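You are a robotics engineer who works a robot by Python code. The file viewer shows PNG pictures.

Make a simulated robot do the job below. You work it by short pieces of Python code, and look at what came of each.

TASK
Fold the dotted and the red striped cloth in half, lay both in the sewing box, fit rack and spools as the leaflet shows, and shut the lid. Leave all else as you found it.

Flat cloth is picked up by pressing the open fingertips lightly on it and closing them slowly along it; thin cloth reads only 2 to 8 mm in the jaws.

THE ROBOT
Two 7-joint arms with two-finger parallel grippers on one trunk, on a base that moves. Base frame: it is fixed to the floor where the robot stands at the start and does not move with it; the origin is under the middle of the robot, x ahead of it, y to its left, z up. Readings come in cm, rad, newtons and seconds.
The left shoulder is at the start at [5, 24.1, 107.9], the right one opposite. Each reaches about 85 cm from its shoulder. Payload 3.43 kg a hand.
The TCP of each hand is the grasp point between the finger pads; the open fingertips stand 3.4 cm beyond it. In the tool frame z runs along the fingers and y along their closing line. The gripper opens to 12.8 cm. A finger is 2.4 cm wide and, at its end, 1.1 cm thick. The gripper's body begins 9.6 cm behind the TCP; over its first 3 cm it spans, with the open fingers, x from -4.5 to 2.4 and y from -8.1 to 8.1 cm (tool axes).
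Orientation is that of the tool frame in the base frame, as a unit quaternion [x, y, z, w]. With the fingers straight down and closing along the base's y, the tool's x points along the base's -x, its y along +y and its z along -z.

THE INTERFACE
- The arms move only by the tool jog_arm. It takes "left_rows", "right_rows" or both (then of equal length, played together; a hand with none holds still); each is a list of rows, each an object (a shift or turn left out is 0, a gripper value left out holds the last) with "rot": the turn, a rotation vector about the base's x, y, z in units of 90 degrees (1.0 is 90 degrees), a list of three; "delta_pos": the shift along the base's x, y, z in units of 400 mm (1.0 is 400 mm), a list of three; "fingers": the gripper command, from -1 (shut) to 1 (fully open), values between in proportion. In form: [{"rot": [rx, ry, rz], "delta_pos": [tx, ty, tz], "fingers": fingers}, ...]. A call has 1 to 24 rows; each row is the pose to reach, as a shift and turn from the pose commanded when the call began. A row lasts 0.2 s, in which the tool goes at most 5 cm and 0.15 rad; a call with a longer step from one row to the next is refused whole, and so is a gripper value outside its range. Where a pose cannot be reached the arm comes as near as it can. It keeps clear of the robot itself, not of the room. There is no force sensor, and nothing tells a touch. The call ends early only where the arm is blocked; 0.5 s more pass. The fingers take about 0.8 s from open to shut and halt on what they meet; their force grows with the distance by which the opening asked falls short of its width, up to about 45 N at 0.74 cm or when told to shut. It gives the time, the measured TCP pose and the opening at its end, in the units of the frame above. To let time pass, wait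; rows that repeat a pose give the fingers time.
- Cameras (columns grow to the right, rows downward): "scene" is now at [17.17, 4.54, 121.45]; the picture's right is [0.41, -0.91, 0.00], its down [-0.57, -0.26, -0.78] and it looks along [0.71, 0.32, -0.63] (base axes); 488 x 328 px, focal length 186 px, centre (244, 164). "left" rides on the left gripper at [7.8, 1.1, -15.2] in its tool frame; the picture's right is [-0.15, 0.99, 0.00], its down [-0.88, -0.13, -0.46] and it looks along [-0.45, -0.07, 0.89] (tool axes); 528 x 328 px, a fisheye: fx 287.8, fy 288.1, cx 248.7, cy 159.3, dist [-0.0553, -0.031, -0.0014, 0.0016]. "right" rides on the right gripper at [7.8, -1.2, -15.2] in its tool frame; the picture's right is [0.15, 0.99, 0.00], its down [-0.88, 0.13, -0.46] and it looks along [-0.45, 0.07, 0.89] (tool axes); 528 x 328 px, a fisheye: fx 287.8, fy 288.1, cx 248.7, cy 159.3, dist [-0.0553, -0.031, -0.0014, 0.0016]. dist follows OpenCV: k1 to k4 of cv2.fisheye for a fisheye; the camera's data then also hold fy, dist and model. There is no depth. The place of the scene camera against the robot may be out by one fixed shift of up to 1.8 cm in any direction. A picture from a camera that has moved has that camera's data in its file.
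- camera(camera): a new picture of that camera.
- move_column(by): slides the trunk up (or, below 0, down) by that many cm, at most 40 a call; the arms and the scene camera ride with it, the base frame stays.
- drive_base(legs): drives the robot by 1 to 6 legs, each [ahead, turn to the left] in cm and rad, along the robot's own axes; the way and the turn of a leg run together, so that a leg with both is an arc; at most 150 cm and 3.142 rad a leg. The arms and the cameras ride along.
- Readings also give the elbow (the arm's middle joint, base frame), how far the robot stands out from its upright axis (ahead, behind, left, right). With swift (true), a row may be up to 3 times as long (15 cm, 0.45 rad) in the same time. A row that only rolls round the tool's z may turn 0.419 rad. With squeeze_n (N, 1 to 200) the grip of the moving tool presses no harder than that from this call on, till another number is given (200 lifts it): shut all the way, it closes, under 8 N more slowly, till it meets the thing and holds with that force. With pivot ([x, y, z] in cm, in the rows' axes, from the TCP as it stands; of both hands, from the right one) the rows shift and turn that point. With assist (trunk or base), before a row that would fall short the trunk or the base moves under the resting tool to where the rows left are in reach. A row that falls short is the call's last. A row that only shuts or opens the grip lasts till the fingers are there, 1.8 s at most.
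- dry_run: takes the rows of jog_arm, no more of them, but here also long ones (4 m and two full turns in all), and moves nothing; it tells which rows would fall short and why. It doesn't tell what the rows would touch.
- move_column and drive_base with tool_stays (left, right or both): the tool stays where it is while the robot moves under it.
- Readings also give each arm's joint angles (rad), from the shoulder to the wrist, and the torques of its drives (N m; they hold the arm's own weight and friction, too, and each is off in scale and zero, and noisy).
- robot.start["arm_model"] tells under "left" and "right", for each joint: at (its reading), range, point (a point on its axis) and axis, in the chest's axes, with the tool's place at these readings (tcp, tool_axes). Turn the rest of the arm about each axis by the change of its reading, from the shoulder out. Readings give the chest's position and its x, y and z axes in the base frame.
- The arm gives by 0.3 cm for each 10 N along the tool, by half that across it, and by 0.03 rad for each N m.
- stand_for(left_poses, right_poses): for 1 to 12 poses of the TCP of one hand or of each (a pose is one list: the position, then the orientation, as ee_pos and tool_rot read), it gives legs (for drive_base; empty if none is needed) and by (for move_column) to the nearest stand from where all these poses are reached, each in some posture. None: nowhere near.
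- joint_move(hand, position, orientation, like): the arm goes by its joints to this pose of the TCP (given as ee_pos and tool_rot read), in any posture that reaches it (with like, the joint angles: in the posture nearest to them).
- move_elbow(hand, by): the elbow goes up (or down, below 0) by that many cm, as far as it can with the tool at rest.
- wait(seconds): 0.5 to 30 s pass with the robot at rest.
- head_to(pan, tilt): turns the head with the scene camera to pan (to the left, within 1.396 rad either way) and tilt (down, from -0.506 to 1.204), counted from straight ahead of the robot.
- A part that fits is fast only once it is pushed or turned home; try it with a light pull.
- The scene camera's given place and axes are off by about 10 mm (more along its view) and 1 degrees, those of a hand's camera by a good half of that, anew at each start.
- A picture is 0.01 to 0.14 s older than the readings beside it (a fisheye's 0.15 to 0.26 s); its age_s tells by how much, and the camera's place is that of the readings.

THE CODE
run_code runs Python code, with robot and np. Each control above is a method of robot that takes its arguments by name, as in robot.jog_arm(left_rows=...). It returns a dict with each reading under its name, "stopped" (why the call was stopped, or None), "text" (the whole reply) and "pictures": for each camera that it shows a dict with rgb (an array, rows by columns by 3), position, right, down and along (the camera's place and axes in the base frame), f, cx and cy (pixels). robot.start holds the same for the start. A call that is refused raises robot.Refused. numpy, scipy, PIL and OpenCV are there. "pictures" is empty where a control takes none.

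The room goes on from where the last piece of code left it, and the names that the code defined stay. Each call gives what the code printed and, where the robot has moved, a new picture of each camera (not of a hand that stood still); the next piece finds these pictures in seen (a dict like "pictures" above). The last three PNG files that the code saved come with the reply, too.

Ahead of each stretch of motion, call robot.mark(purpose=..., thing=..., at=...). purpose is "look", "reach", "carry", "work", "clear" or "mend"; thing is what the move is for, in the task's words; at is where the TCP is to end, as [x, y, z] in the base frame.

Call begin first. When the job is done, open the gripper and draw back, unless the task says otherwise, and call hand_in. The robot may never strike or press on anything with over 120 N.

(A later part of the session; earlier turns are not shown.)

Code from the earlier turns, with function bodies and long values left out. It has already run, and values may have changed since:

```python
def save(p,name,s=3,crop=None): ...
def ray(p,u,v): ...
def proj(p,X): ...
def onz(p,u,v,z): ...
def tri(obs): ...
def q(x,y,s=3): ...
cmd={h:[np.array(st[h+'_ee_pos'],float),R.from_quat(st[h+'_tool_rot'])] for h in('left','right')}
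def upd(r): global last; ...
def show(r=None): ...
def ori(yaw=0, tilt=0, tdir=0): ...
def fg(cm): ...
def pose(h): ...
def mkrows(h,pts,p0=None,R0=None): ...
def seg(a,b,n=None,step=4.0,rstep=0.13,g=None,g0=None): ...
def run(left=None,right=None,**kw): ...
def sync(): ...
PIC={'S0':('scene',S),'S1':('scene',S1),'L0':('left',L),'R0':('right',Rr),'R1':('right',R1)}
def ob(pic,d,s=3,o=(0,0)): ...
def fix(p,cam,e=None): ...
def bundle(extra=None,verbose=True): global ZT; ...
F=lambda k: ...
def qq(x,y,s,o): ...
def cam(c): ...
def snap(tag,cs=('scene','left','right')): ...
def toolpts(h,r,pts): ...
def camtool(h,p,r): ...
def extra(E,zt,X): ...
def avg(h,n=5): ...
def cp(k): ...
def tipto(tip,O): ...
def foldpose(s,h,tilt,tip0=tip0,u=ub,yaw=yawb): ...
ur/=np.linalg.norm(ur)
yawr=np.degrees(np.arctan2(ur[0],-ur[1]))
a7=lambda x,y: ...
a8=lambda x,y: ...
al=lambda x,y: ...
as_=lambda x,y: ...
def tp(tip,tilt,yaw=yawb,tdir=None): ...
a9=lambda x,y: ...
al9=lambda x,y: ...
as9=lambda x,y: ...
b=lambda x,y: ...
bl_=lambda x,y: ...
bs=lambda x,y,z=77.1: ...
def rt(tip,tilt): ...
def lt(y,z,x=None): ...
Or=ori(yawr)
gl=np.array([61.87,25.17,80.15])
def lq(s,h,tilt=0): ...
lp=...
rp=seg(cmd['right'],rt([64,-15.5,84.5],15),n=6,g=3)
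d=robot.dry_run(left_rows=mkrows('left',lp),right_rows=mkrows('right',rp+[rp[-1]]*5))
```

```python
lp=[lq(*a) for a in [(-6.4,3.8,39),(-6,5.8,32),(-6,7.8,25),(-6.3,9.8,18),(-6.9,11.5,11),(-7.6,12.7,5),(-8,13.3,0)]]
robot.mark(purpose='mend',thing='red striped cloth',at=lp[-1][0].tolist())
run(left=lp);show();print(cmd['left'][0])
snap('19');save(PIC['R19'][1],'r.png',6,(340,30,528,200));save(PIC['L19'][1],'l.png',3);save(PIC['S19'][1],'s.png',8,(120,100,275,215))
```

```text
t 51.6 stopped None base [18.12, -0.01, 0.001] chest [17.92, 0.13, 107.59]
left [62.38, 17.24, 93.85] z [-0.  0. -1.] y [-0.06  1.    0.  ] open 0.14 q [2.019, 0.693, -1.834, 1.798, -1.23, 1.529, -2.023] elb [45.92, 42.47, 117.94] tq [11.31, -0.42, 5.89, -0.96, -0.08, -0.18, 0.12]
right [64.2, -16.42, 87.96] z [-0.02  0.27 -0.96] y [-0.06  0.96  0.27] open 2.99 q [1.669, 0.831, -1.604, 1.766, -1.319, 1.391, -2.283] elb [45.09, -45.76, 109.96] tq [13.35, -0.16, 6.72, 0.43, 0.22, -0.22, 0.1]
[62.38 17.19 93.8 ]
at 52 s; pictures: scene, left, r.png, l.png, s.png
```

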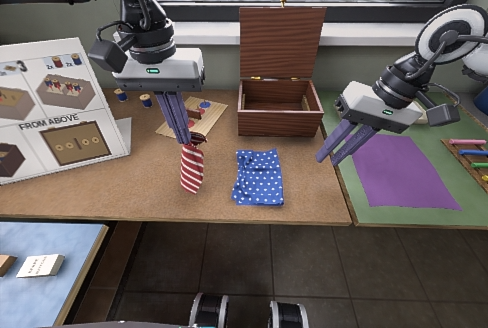

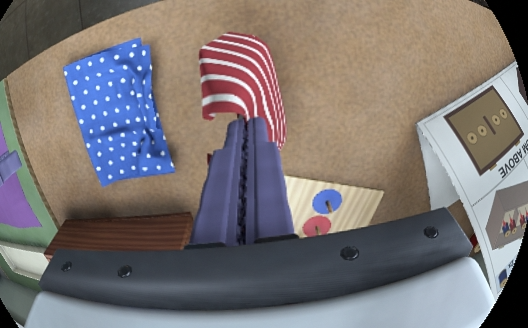

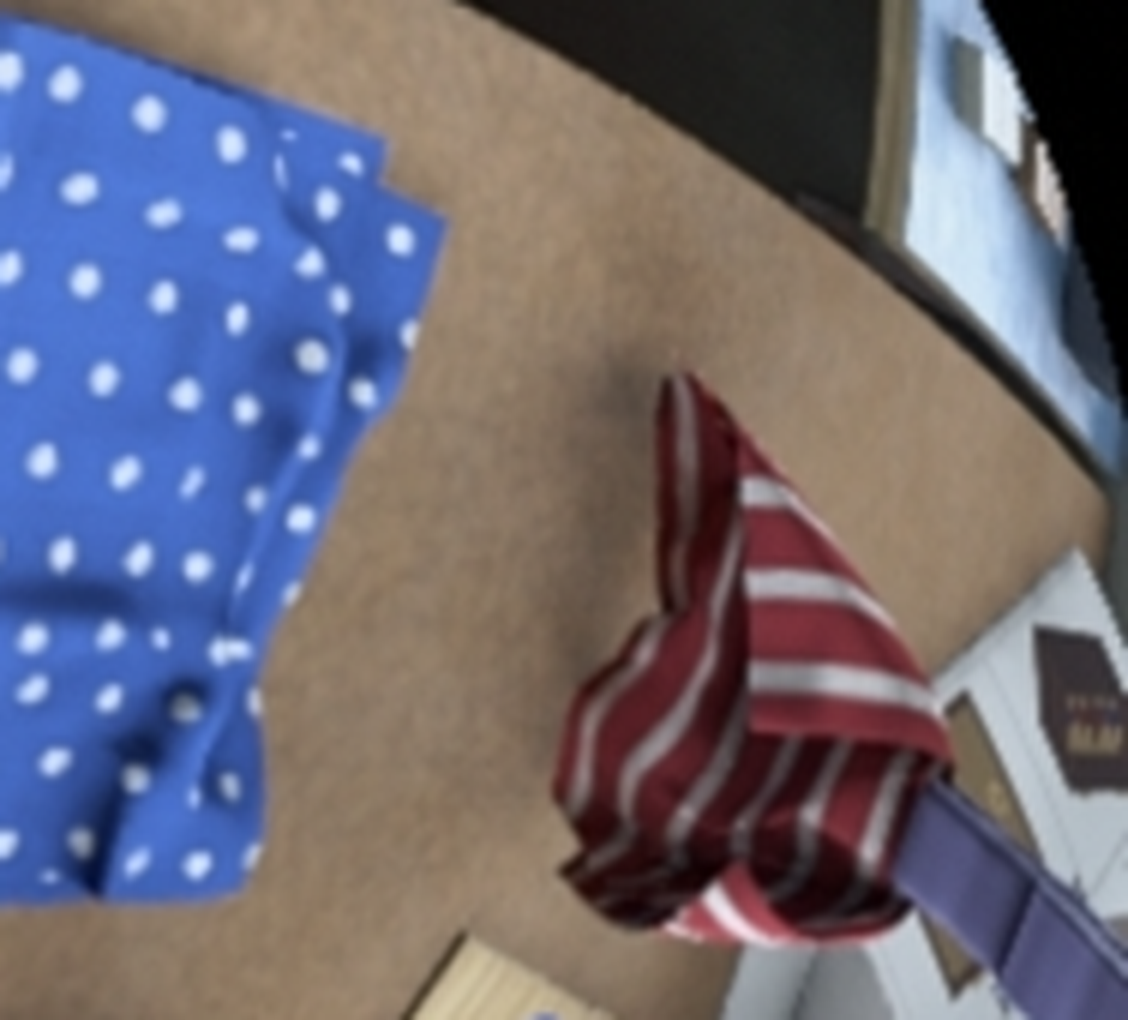

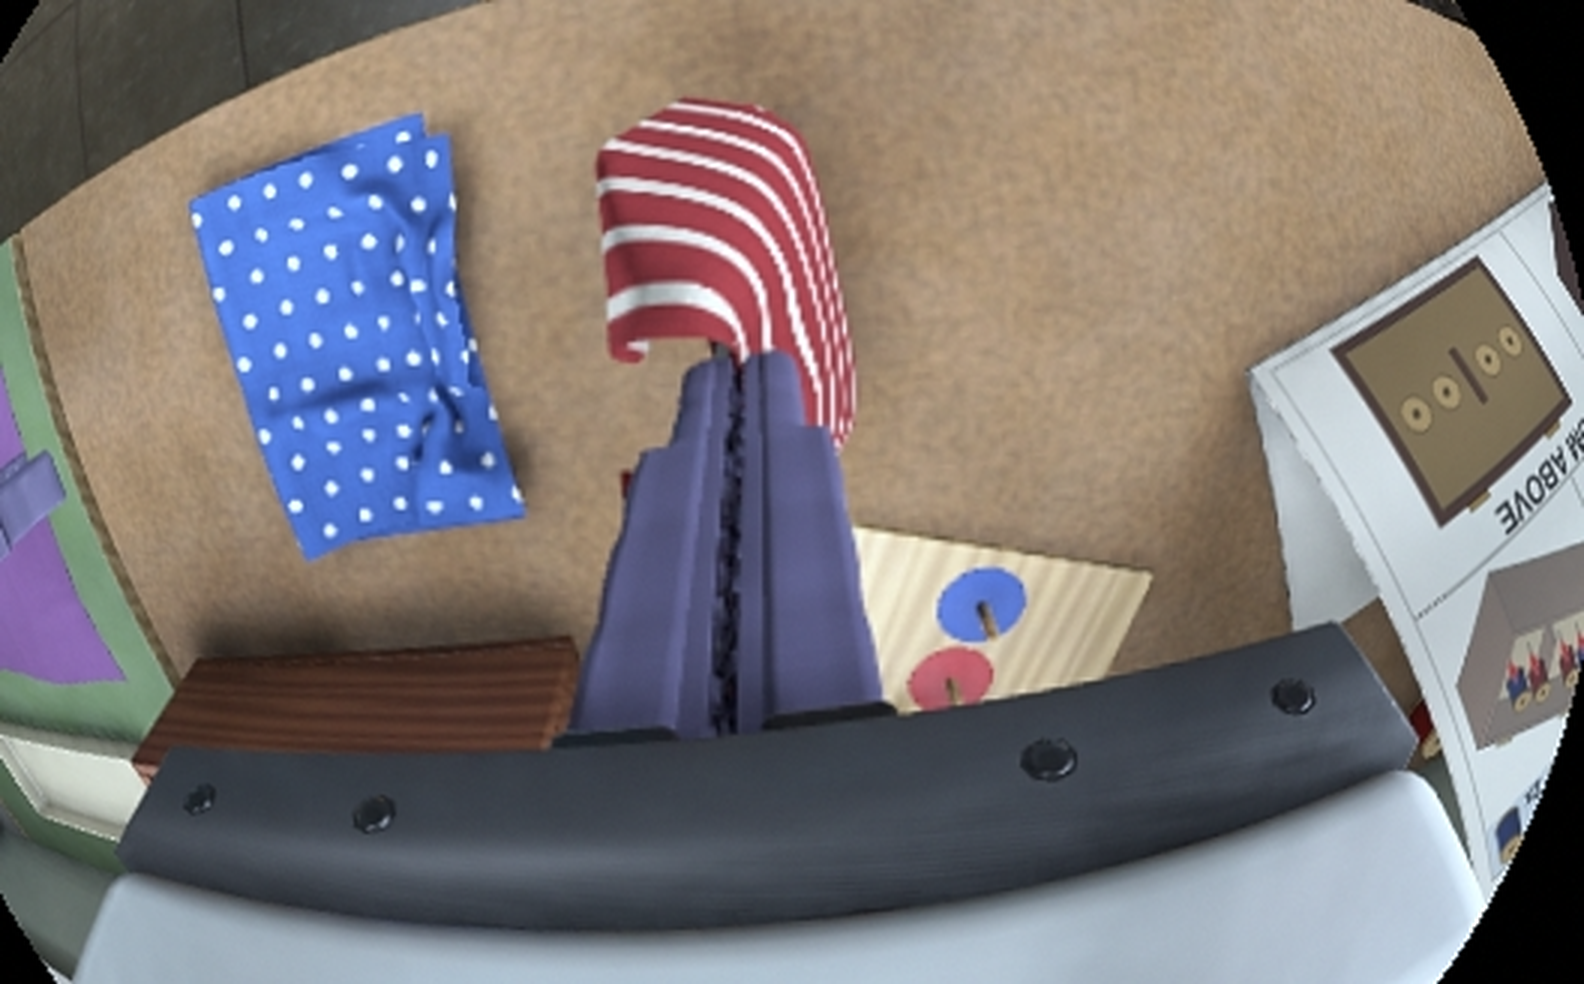

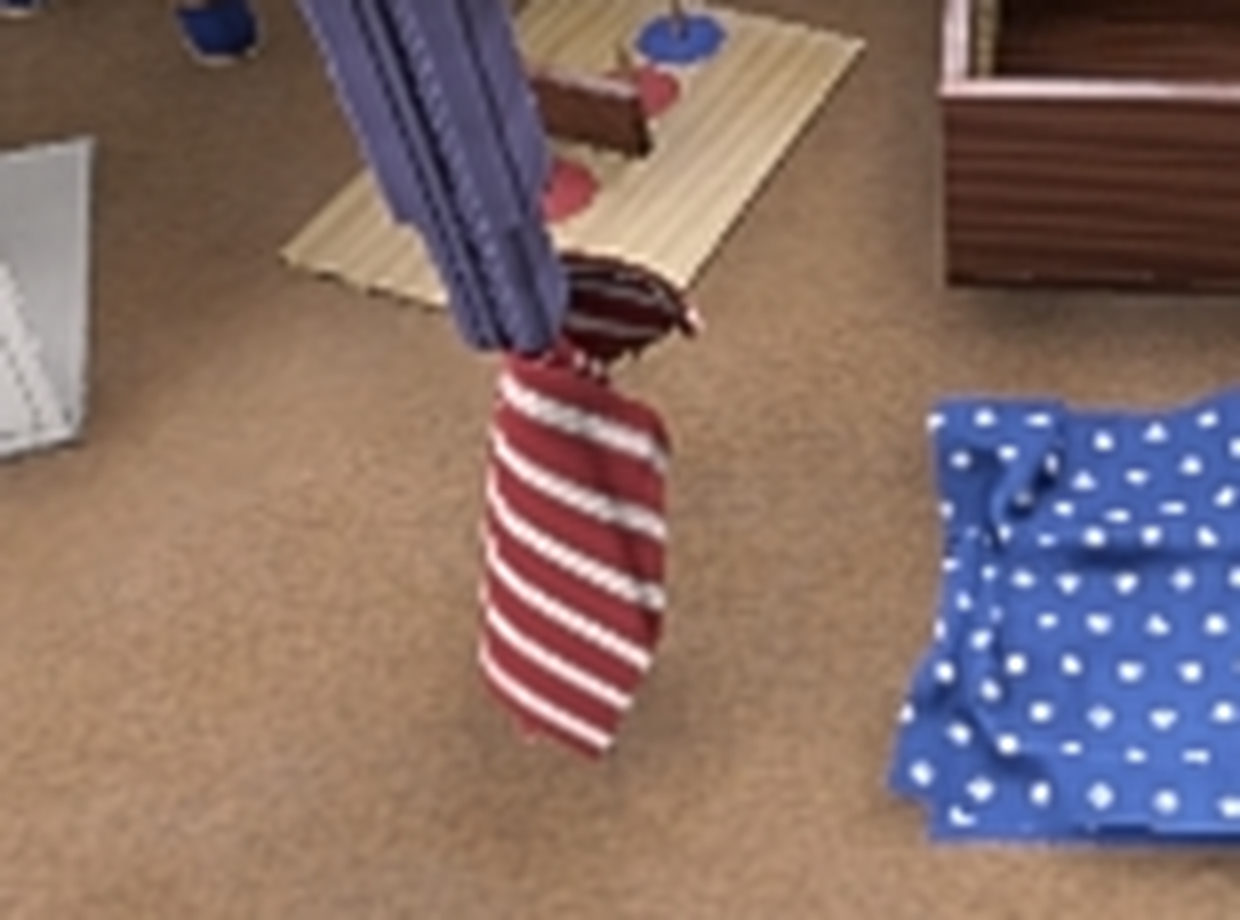

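```python
lp=[lq(*a) for a in [(-7.4,12.4),(-6.2,11.6),(-4.6,10.9),(-2.8,9.9),(-1,8.7),(0.8,7.2),(2.4,5.6),(3.8,3.9),(4.9,2.3),(5.5,1.0)]]
robot.mark(purpose='work',thing='red striped cloth',at=lp[-1][0].tolist())
run(left=lp);show();print(cmd['left'][0])
snap('20');save(PIC['R20'][1],'r.png',6,(340,30,528,200));save(PIC['L20'][1],'l.png',3);save(PIC['S20'][1],'s.png',8,(100,110,255,215))
```

```text
t 54.9 stopped None base [18.12, -0.01, 0.001] chest [17.93, 0.07, 107.63]
left [61.44, 30.71, 81.37] z [-0.  0. -1.] y [-0.06  1.    0.  ] open 0.14 q [1.859, 1.054, -2.019, 1.885, -1.494, 1.342, -2.285] elb [39.39, 49.98, 111.65] tq [10.45, -0.89, 5.96, 0.91, -0.03, -0.03, 0.15]
right [64.2, -16.42, 87.95] z [-0.02  0.27 -0.96] y [-0.06  0.96  0.27] open 2.99 q [1.667, 0.831, -1.606, 1.768, -1.321, 1.388, -2.283] elb [45.21, -45.75, 109.76] tq [13.3, -0.24, 6.89, 0.42, 0.22, -0.22, 0.11]
[61.52 30.66 81.5 ]
at 55 s; pictures: scene, left, r.png, l.png, s.png
```

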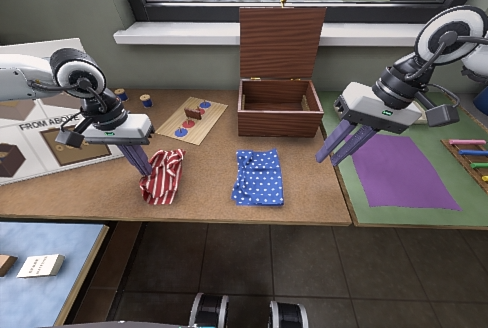

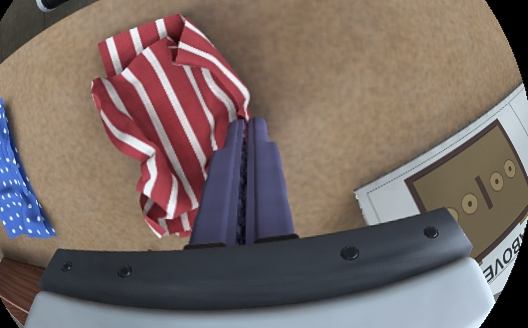

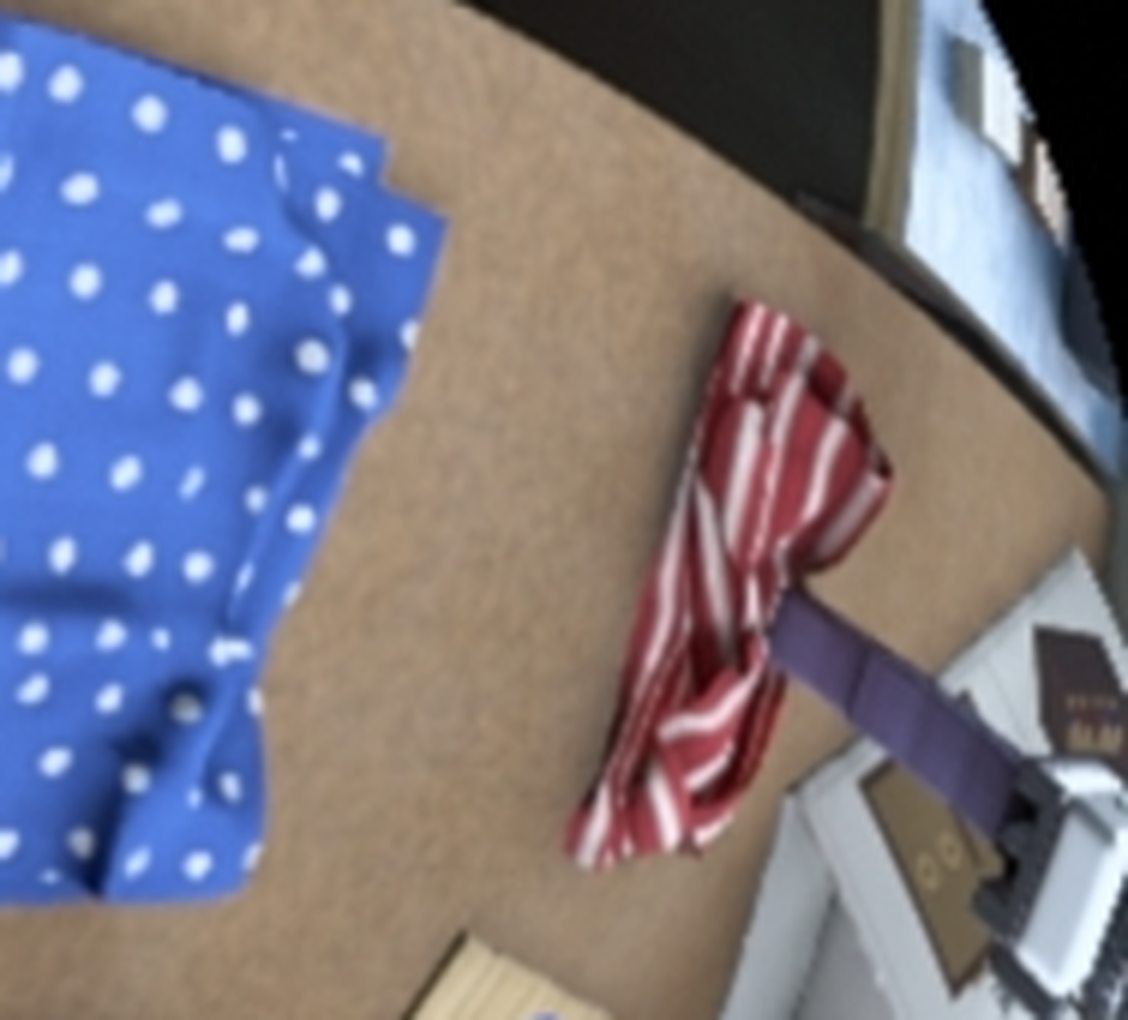

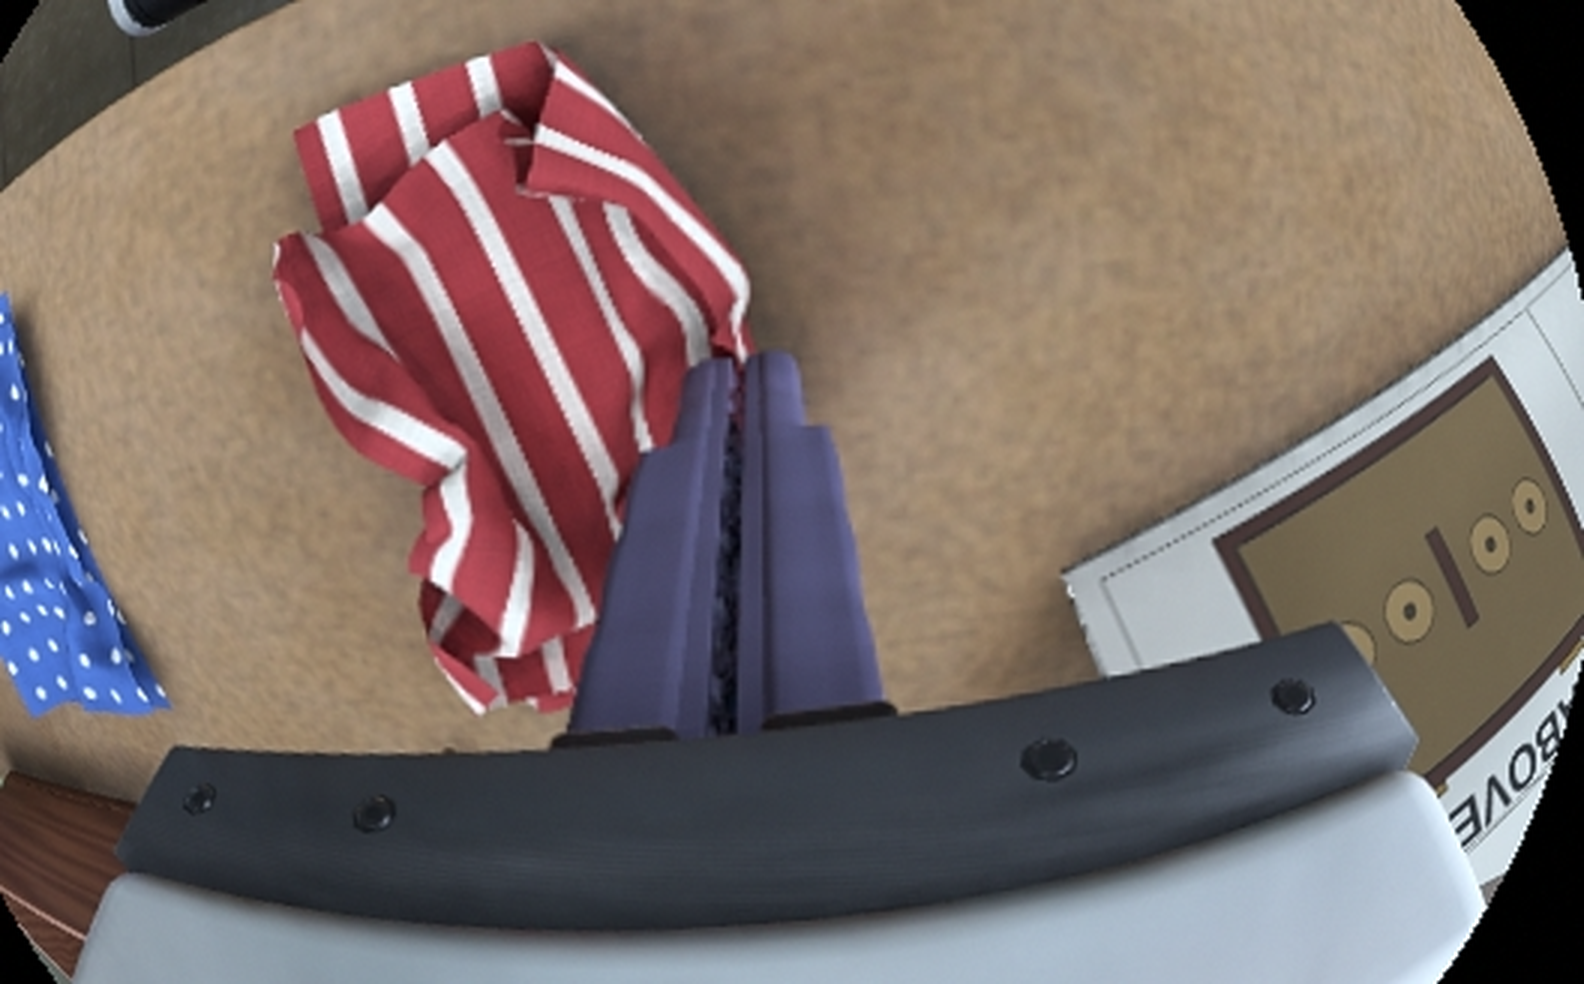

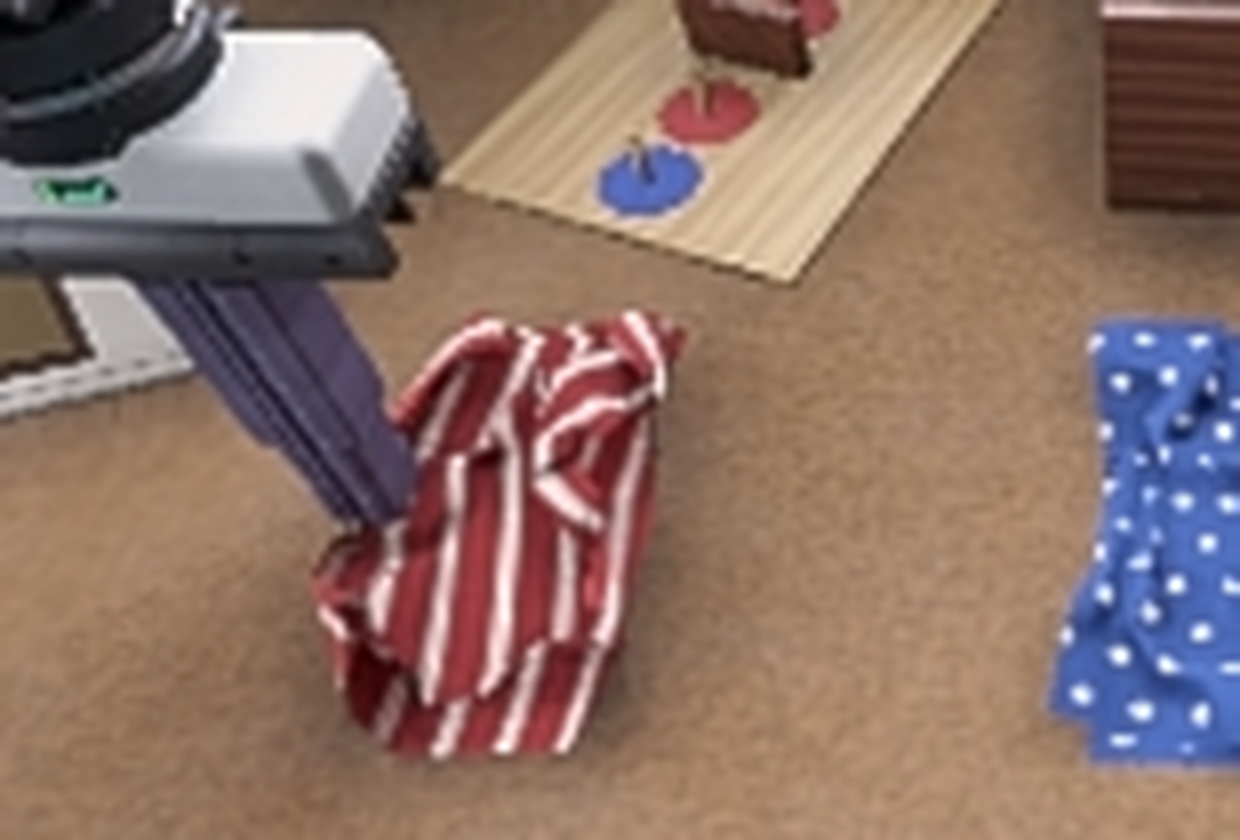

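```python
l20,s20,r20=F('L20'),F('S20'),F('R20')
A=lambda x,y:(l20,*q(x,y));B=lambda x,y:(s20,*qq(x,y,8,(100,110)));C=lambda x,y:(r20,*qq(x,y,6,(340,30)))
for n,o in dict(botnear=[A(295,130),B(575,750),C(740,300)],botm7=[A(540,42),B(390,752)],wingN=[A(520,190),B(320,600),C(893,475)],topnear=[A(278,245),B(612,640),C(715,395)],topm7=[A(505,112),B(420,700)],
   arch=[A(462,455),B(540,470),C(755,680)],topfar=[A(410,570),B(660,395),C(660,740)],botfar=[A(480,715),B(685,330),C(568,845)]).items():
    print(n,*tri(o))
save(PIC['L20'][1],'l.png',6,(80,0,270,245));save(PIC['S20'][1],'s.png',16,(130,140,195,212));save(PIC['R20'][1],'r.png',12,(425,72,495,182))
```

```text
botnear [53.16 20.86 77.71] [array([ 1.8, -2.7]), array([ 0.8, -1.3]), array([ 0.1, -0.9])]
botm7 [52.59 26.99 77.02] [array([ 0.4, -0.7]), array([ 0.2, -0.2])]
wingN [55.3  27.75 81.84] [array([ 4.9, -6.5]), array([ 2.1, -0.9]), array([0.8, 0.3])]
topnear [56.15 20.28 78.4 ] [array([2.7, 0.9]), array([1.4, 0.7]), array([1.7, 0.5])]
topm7 [54.07 26.24 77.85] [array([ 0.6, -1.4]), array([ 0.3, -0.3])]
arch [62.08 24.52 79.9 ] [array([2.6, 9.8]), array([ 0.3, -1.5]), array([ 0. , -6.3])]
topfar [65.41 21.73 79.14] [array([0.7, 7.6]), array([-0.1,  0.8]), array([ 0. , -2.3])]
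botfar [70.13 22.15 77.89] [array([ 1.4, -5.3]), array([ 1.1, -0.6]), array([1.3, 1.4])]
at 55 s; pictures: l.png, s.png, r.png
```

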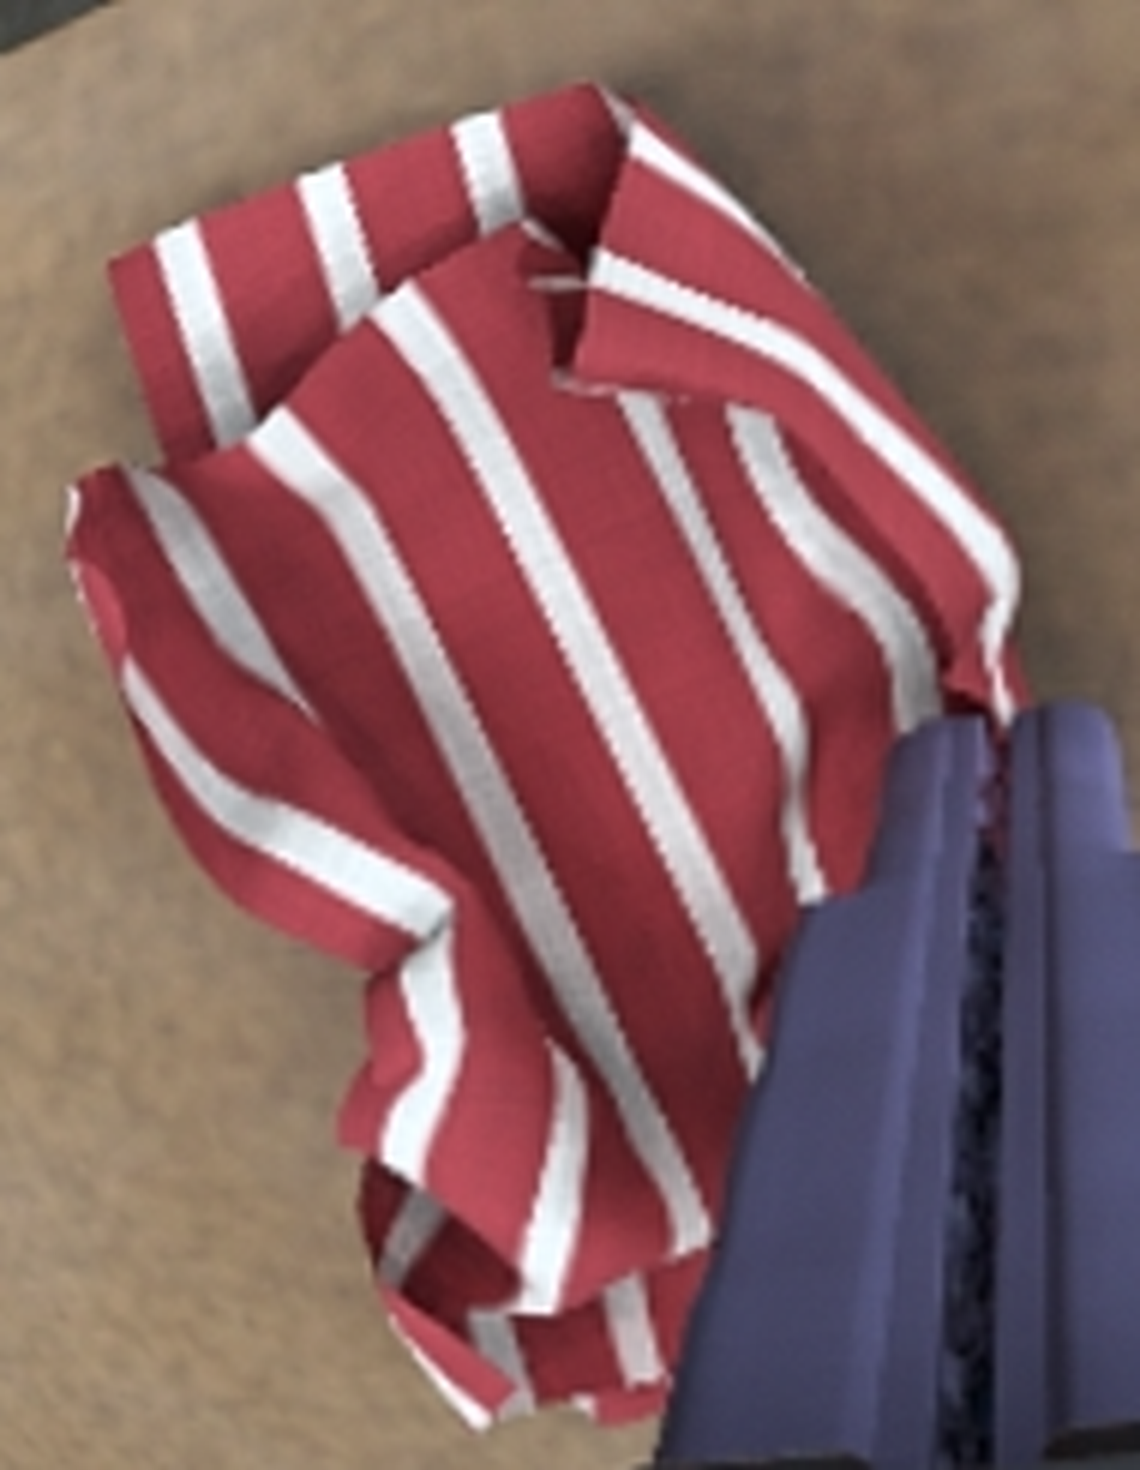

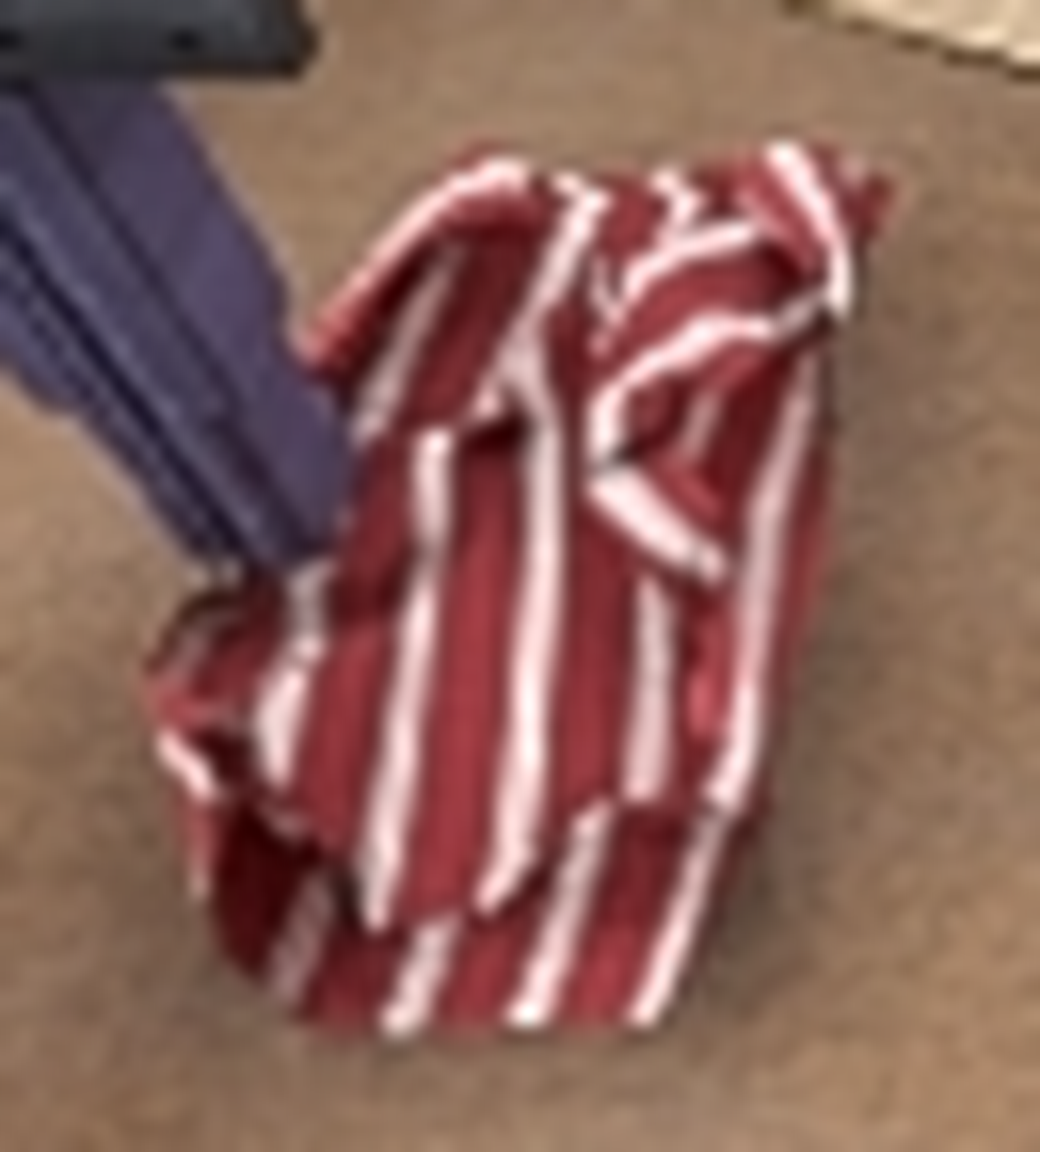

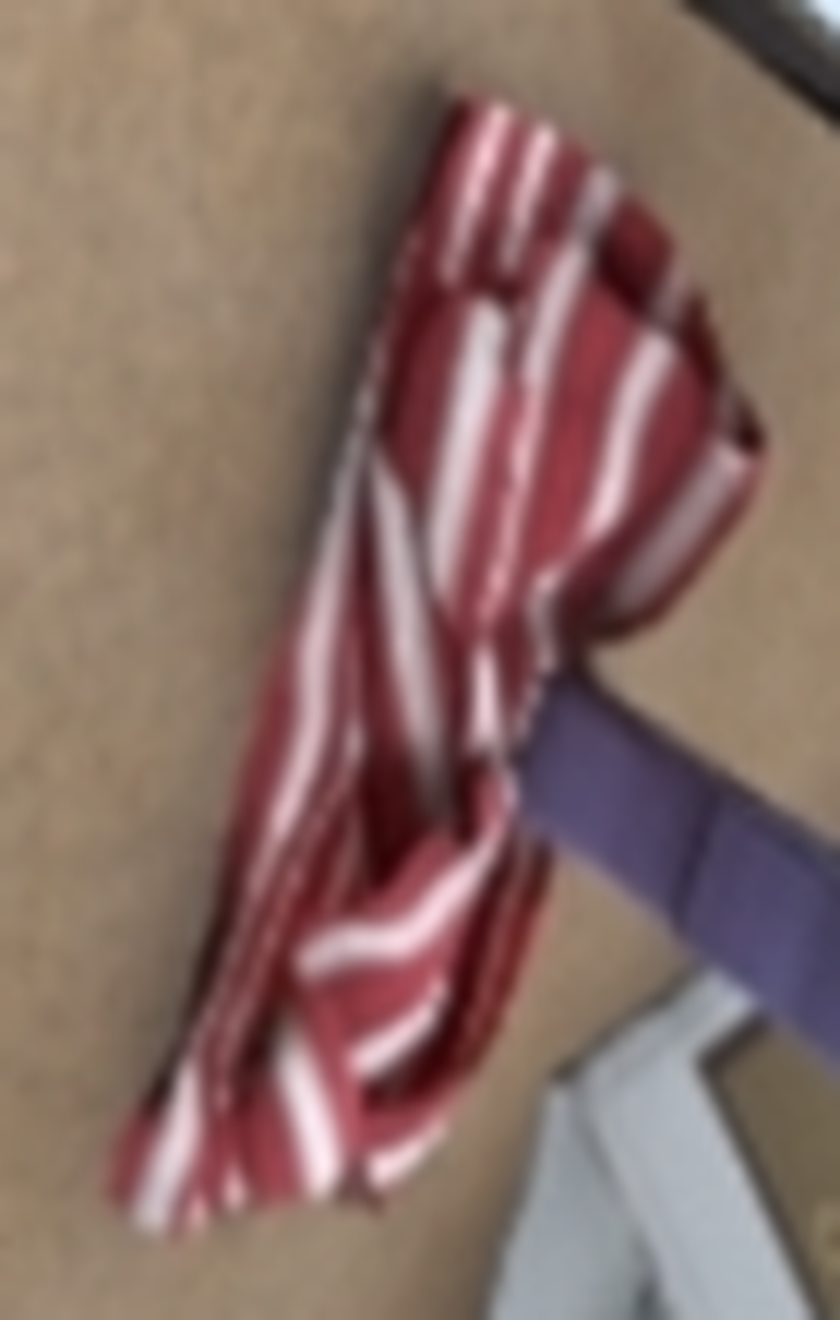

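```python
ZC=77.07
def stroke_pose(H,az,w,yaw,c=0.3,press=0.25,zc=None,lift=0):
    # holder fingertip at H, stroking finger moves toward azimuth az (deg); w opening
    zc=ZC if zc is None else zc
    d=np.array([np.cos(np.radians(az)),np.sin(np.radians(az)),0])
    a=min(np.degrees(np.arctan(c/(w+1.1))),5)
    O=ori(yaw,a,az)
    tip=np.array([H[0],H[1],0])+d*(w/2+0.55);tip[2]=zc-press+(w/2+1.1)*np.sin(np.radians(a))+lift
    return (tipto(tip,O),O,w)
H=(61.5,28.9);az=yawr-90
lp=[lq(5.5,1.0)[:2]+(1.0,),lq(5.5,2.0)[:2]+(1.0,),lq(5.2,3.1)[:2]+(1.0,),lq(3.9,3.2)[:2]+(0.5,),stroke_pose(H,az,.5,yawr,lift=2.4),stroke_pose(H,az,.5,yawr,lift=1),stroke_pose(H,az,.5,yawr,lift=0.3),stroke_pose(H,az,.5,yawr)]
lp+=[stroke_pose(H,az,w,yawr) for w in np.arange(1.3,11,0.8)]
robot.mark(purpose='mend',thing='red striped cloth',at=lp[-1][0].tolist())
run(left=lp);show();print(cmd['left'][0])
snap('21');save(PIC['L21'][1],'l.png',3);save(PIC['S21'][1],'s.png',12,(115,125,215,215));save(PIC['R21'][1],'r.png',10,(415,62,505,182))
```

```text
t 60.2 stopped None base [18.12, -0.01, 0.001] chest [17.97, 0.1, 107.68]
left [61.82, 23.15, 80.68] z [ 0.   -0.01 -1.  ] y [-0.07  1.   -0.01] open 10.94 q [1.819, 0.862, -1.997, 1.892, -1.485, 1.29, -2.091] elb [44.22, 46.33, 112.06] tq [8.86, -1.42, 5.37, 0.0, 0.34, -0.84, 0.1]
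right [64.18, -16.42, 87.97] z [-0.02  0.27 -0.96] y [-0.06  0.96  0.27] open 2.99 q [1.669, 0.831, -1.604, 1.766, -1.318, 1.391, -2.283] elb [45.2, -45.67, 109.68] tq [13.37, 0.51, 6.79, 0.44, 0.24, -0.21, 0.1]
[61.88 23.   80.38]
at 60 s; pictures: scene, left, l.png, s.png, r.png
```

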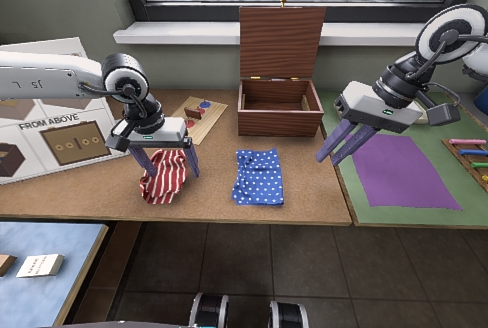

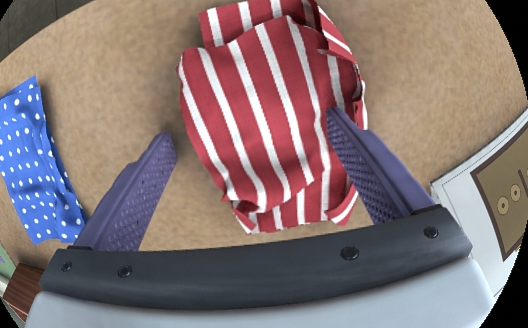

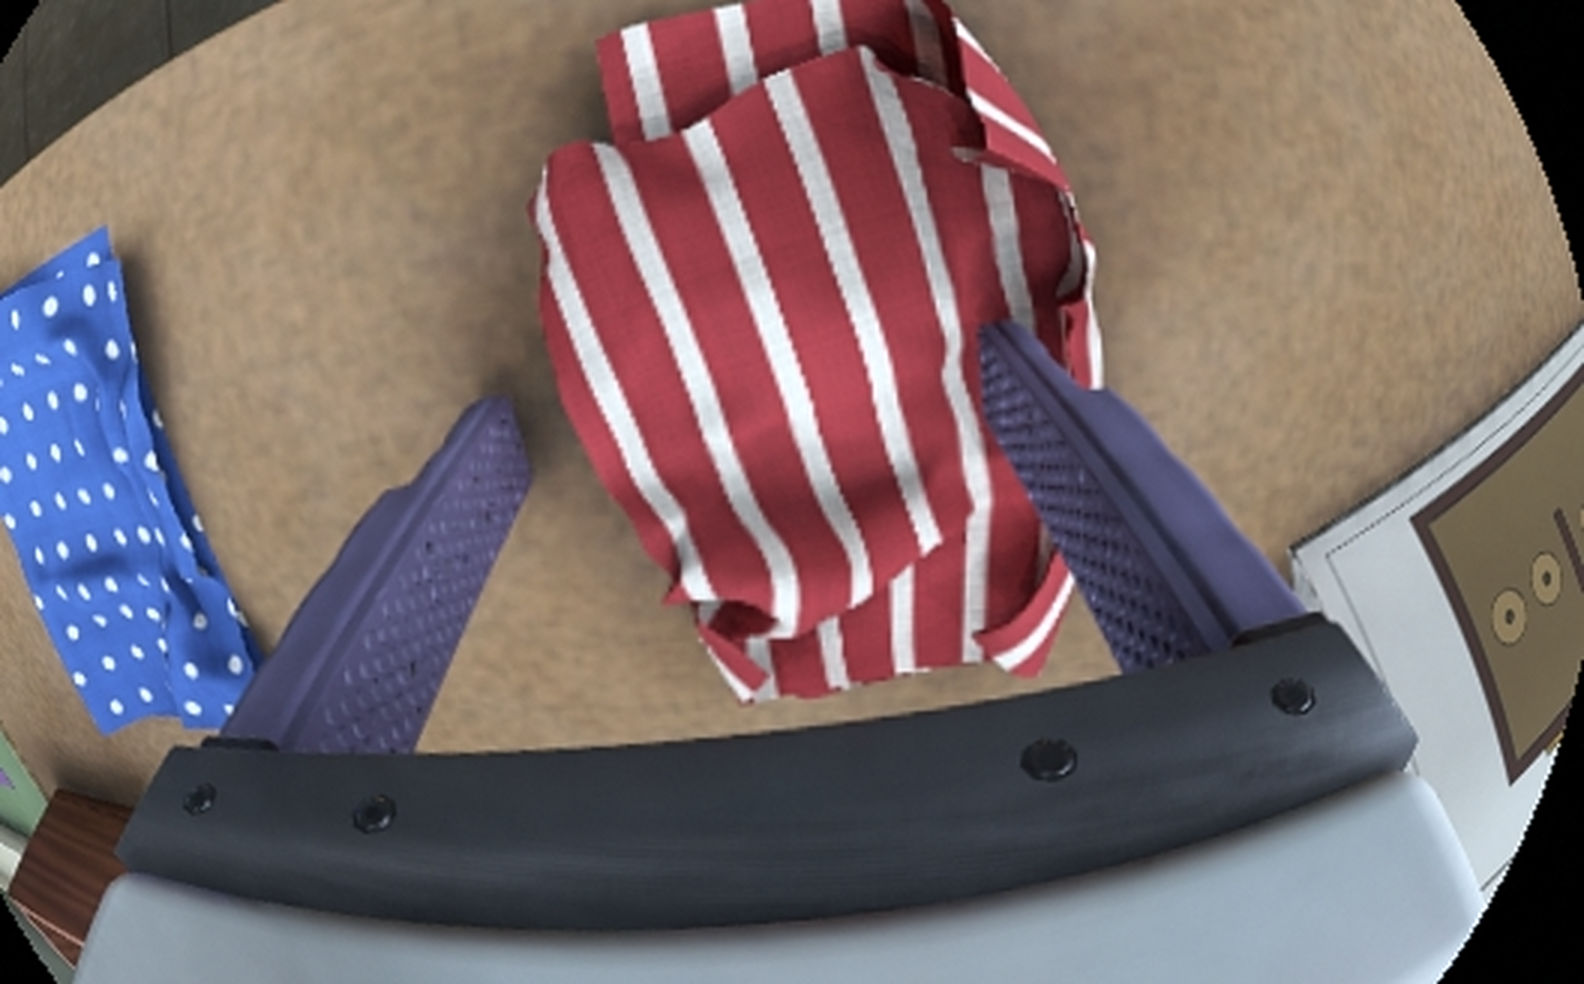

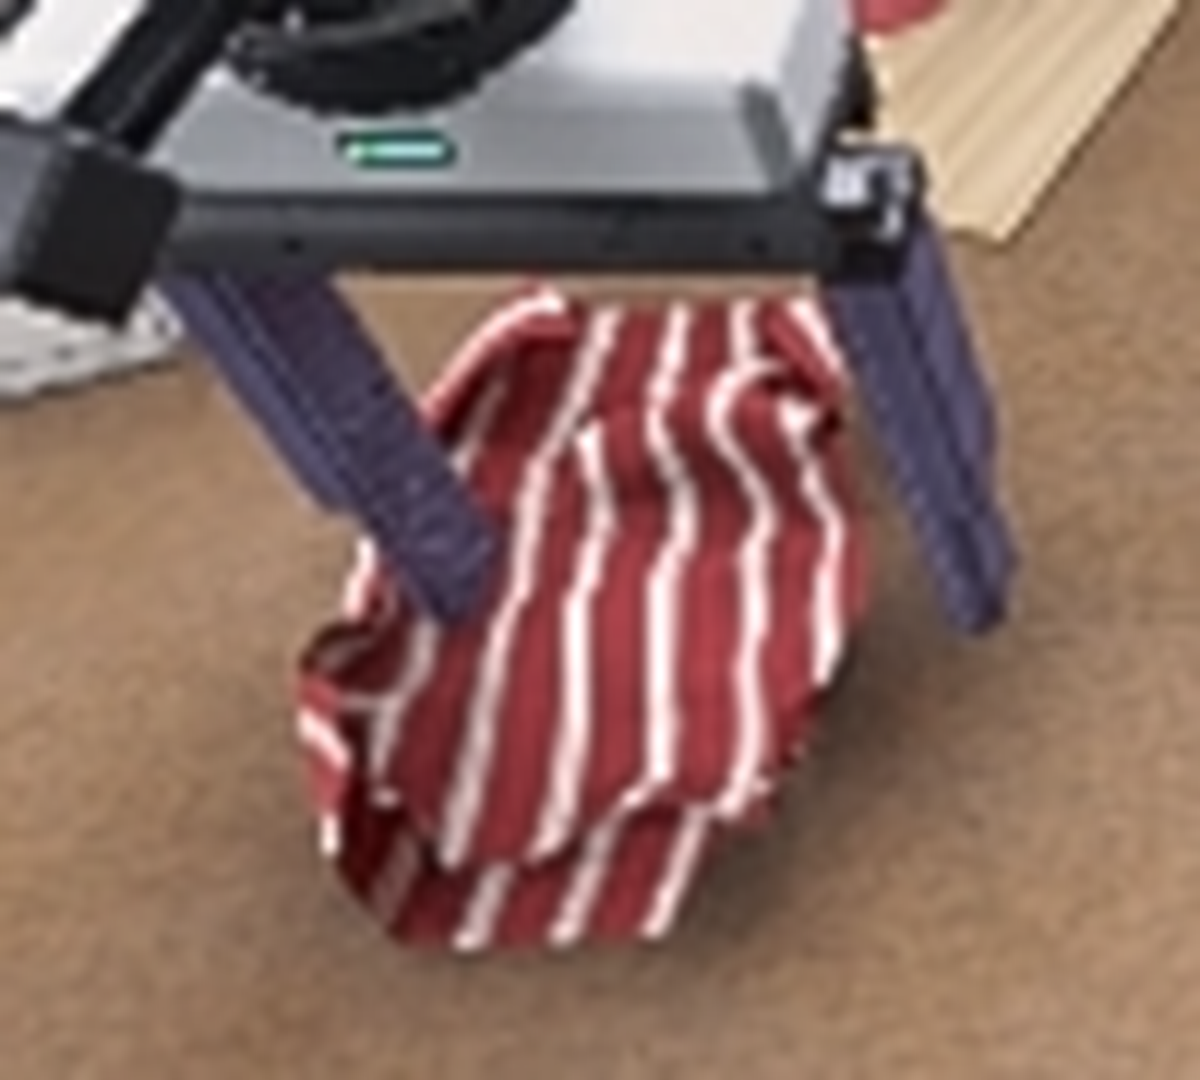

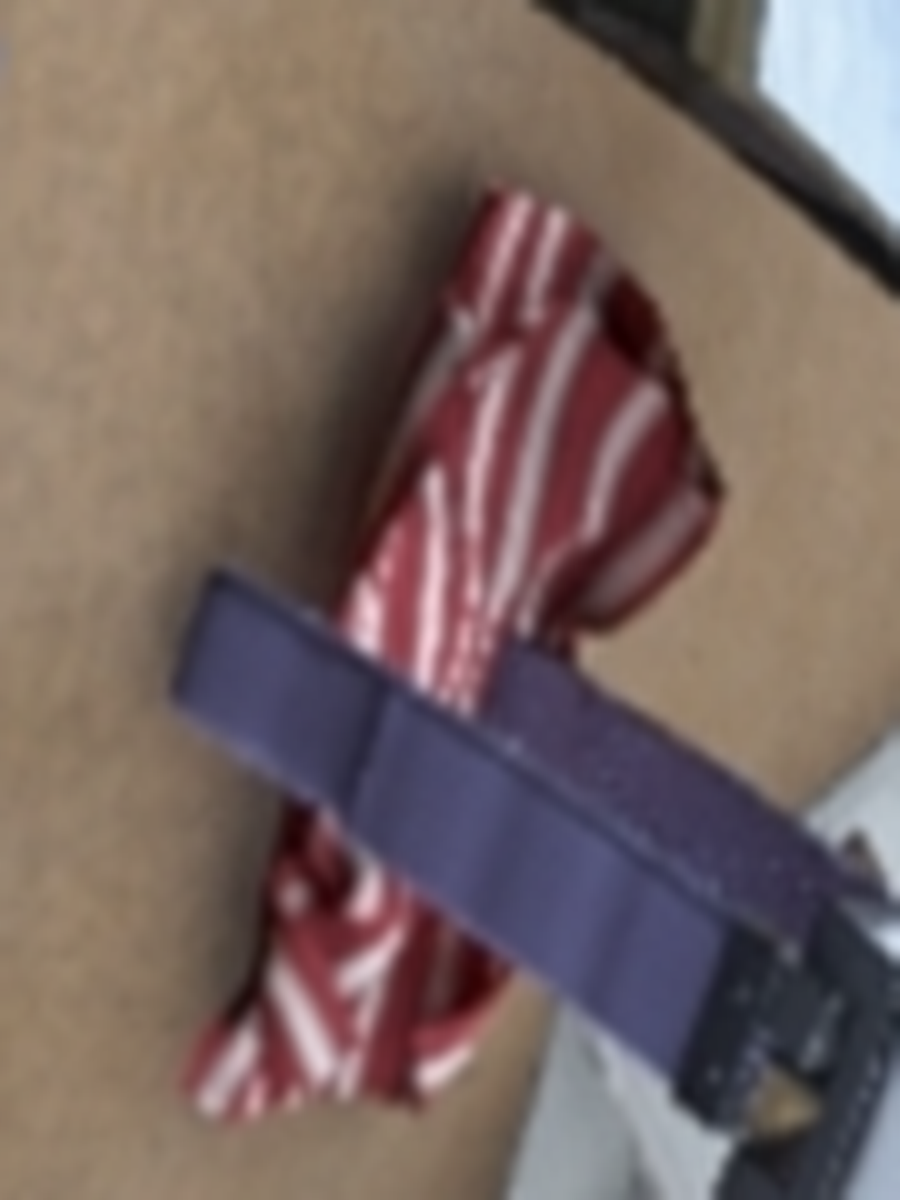

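```python
l21,s21,r21=F('L21'),F('S21'),F('R21')
A=lambda x,y:(l21,*q(x,y));B=lambda x,y:(s21,*qq(x,y,12,(115,125)));C=lambda x,y:(r21,*qq(x,y,10,(415,62)))
for n,o in dict(m7step=[A(930,545),B(590,430)],m5step=[A(862,598),B(660,410)],m3step=[A(785,635),B(735,375)],m1step=[A(697,595),B(795,410)],m9far=[A(975,657),B(605,312)],m7far=[A(905,672),B(678,308)],m5far=[A(838,687),B(742,305)],
  botnear=[A(597,40),B(635,940),C(490,188)],m7near=[A(780,75),B(540,855)],m9near=[A(868,52),B(455,862)],m3near=[A(603,147),B(735,810)],wingN=[A(955,152),B(305,680),C(720,490)],wingF=[A(1010,668),B(550,300),C(425,1100)],cfar=[A(750,700),B(805,305),C(205,1110)]).items():
    print(n,*tri(o))
save(PIC['L21'][1],'l.png',6,(165,0,385,245))
```

```text
m7step [65.38 27.21 78.34] [array([ 0.3, -1.6]), array([ 0.1, -0.4])]
m5step [66.03 25.51 78.89] [array([ 0.2, -5.4]), array([ 0.2, -1.3])]
m3step [66.51 23.65 79.64] [array([-0.1, -4. ]), array([ 0.1, -1. ])]
m1step [65.3  21.79 79.8 ] [array([ 0.1, -2.2]), array([ 0.1, -0.5])]
m9far [69.68 28.71 77.56] [array([-0. , -0.8]), array([ 0. , -0.2])]
m7far [69.69 26.71 77.89] [array([-0.1, -0.9]), array([ 0. , -0.2])]
m5far [69.55 24.87 78.38] [array([-0.1, -1.3]), array([-0. , -0.4])]
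botnear [53.19 21.32 77.79] [array([ 7.3, -6. ]), array([ 2.8, -1.6]), array([ 0.8, -0.5])]
m7near [54.61 24.53 77.61] [array([ 1.2, -1.5]), array([ 0.4, -0.3])]
m9near [54.26 26.32 77.56] [array([ 0.5, -0.6]), array([ 0.2, -0.1])]
m3near [55.82 20.74 77.85] [array([ 0.2, -0.3]), array([ 0.1, -0.1])]
wingN [55.87 27.61 81.7 ] [array([10.1, -4. ]), array([3.4, 0.4]), array([1.1, 1. ])]
wingF [69.2  29.46 78.73] [array([ 0.7, -0.9]), array([ 0.2, -0.9]), array([-0.1, -1. ])]
cfar [70.28 22.93 77.78] [array([ 5.3, -2.3]), array([ 2.3, -0.4]), array([ 1.6, -0.3])]
at 60 s; pictures: l.png
```

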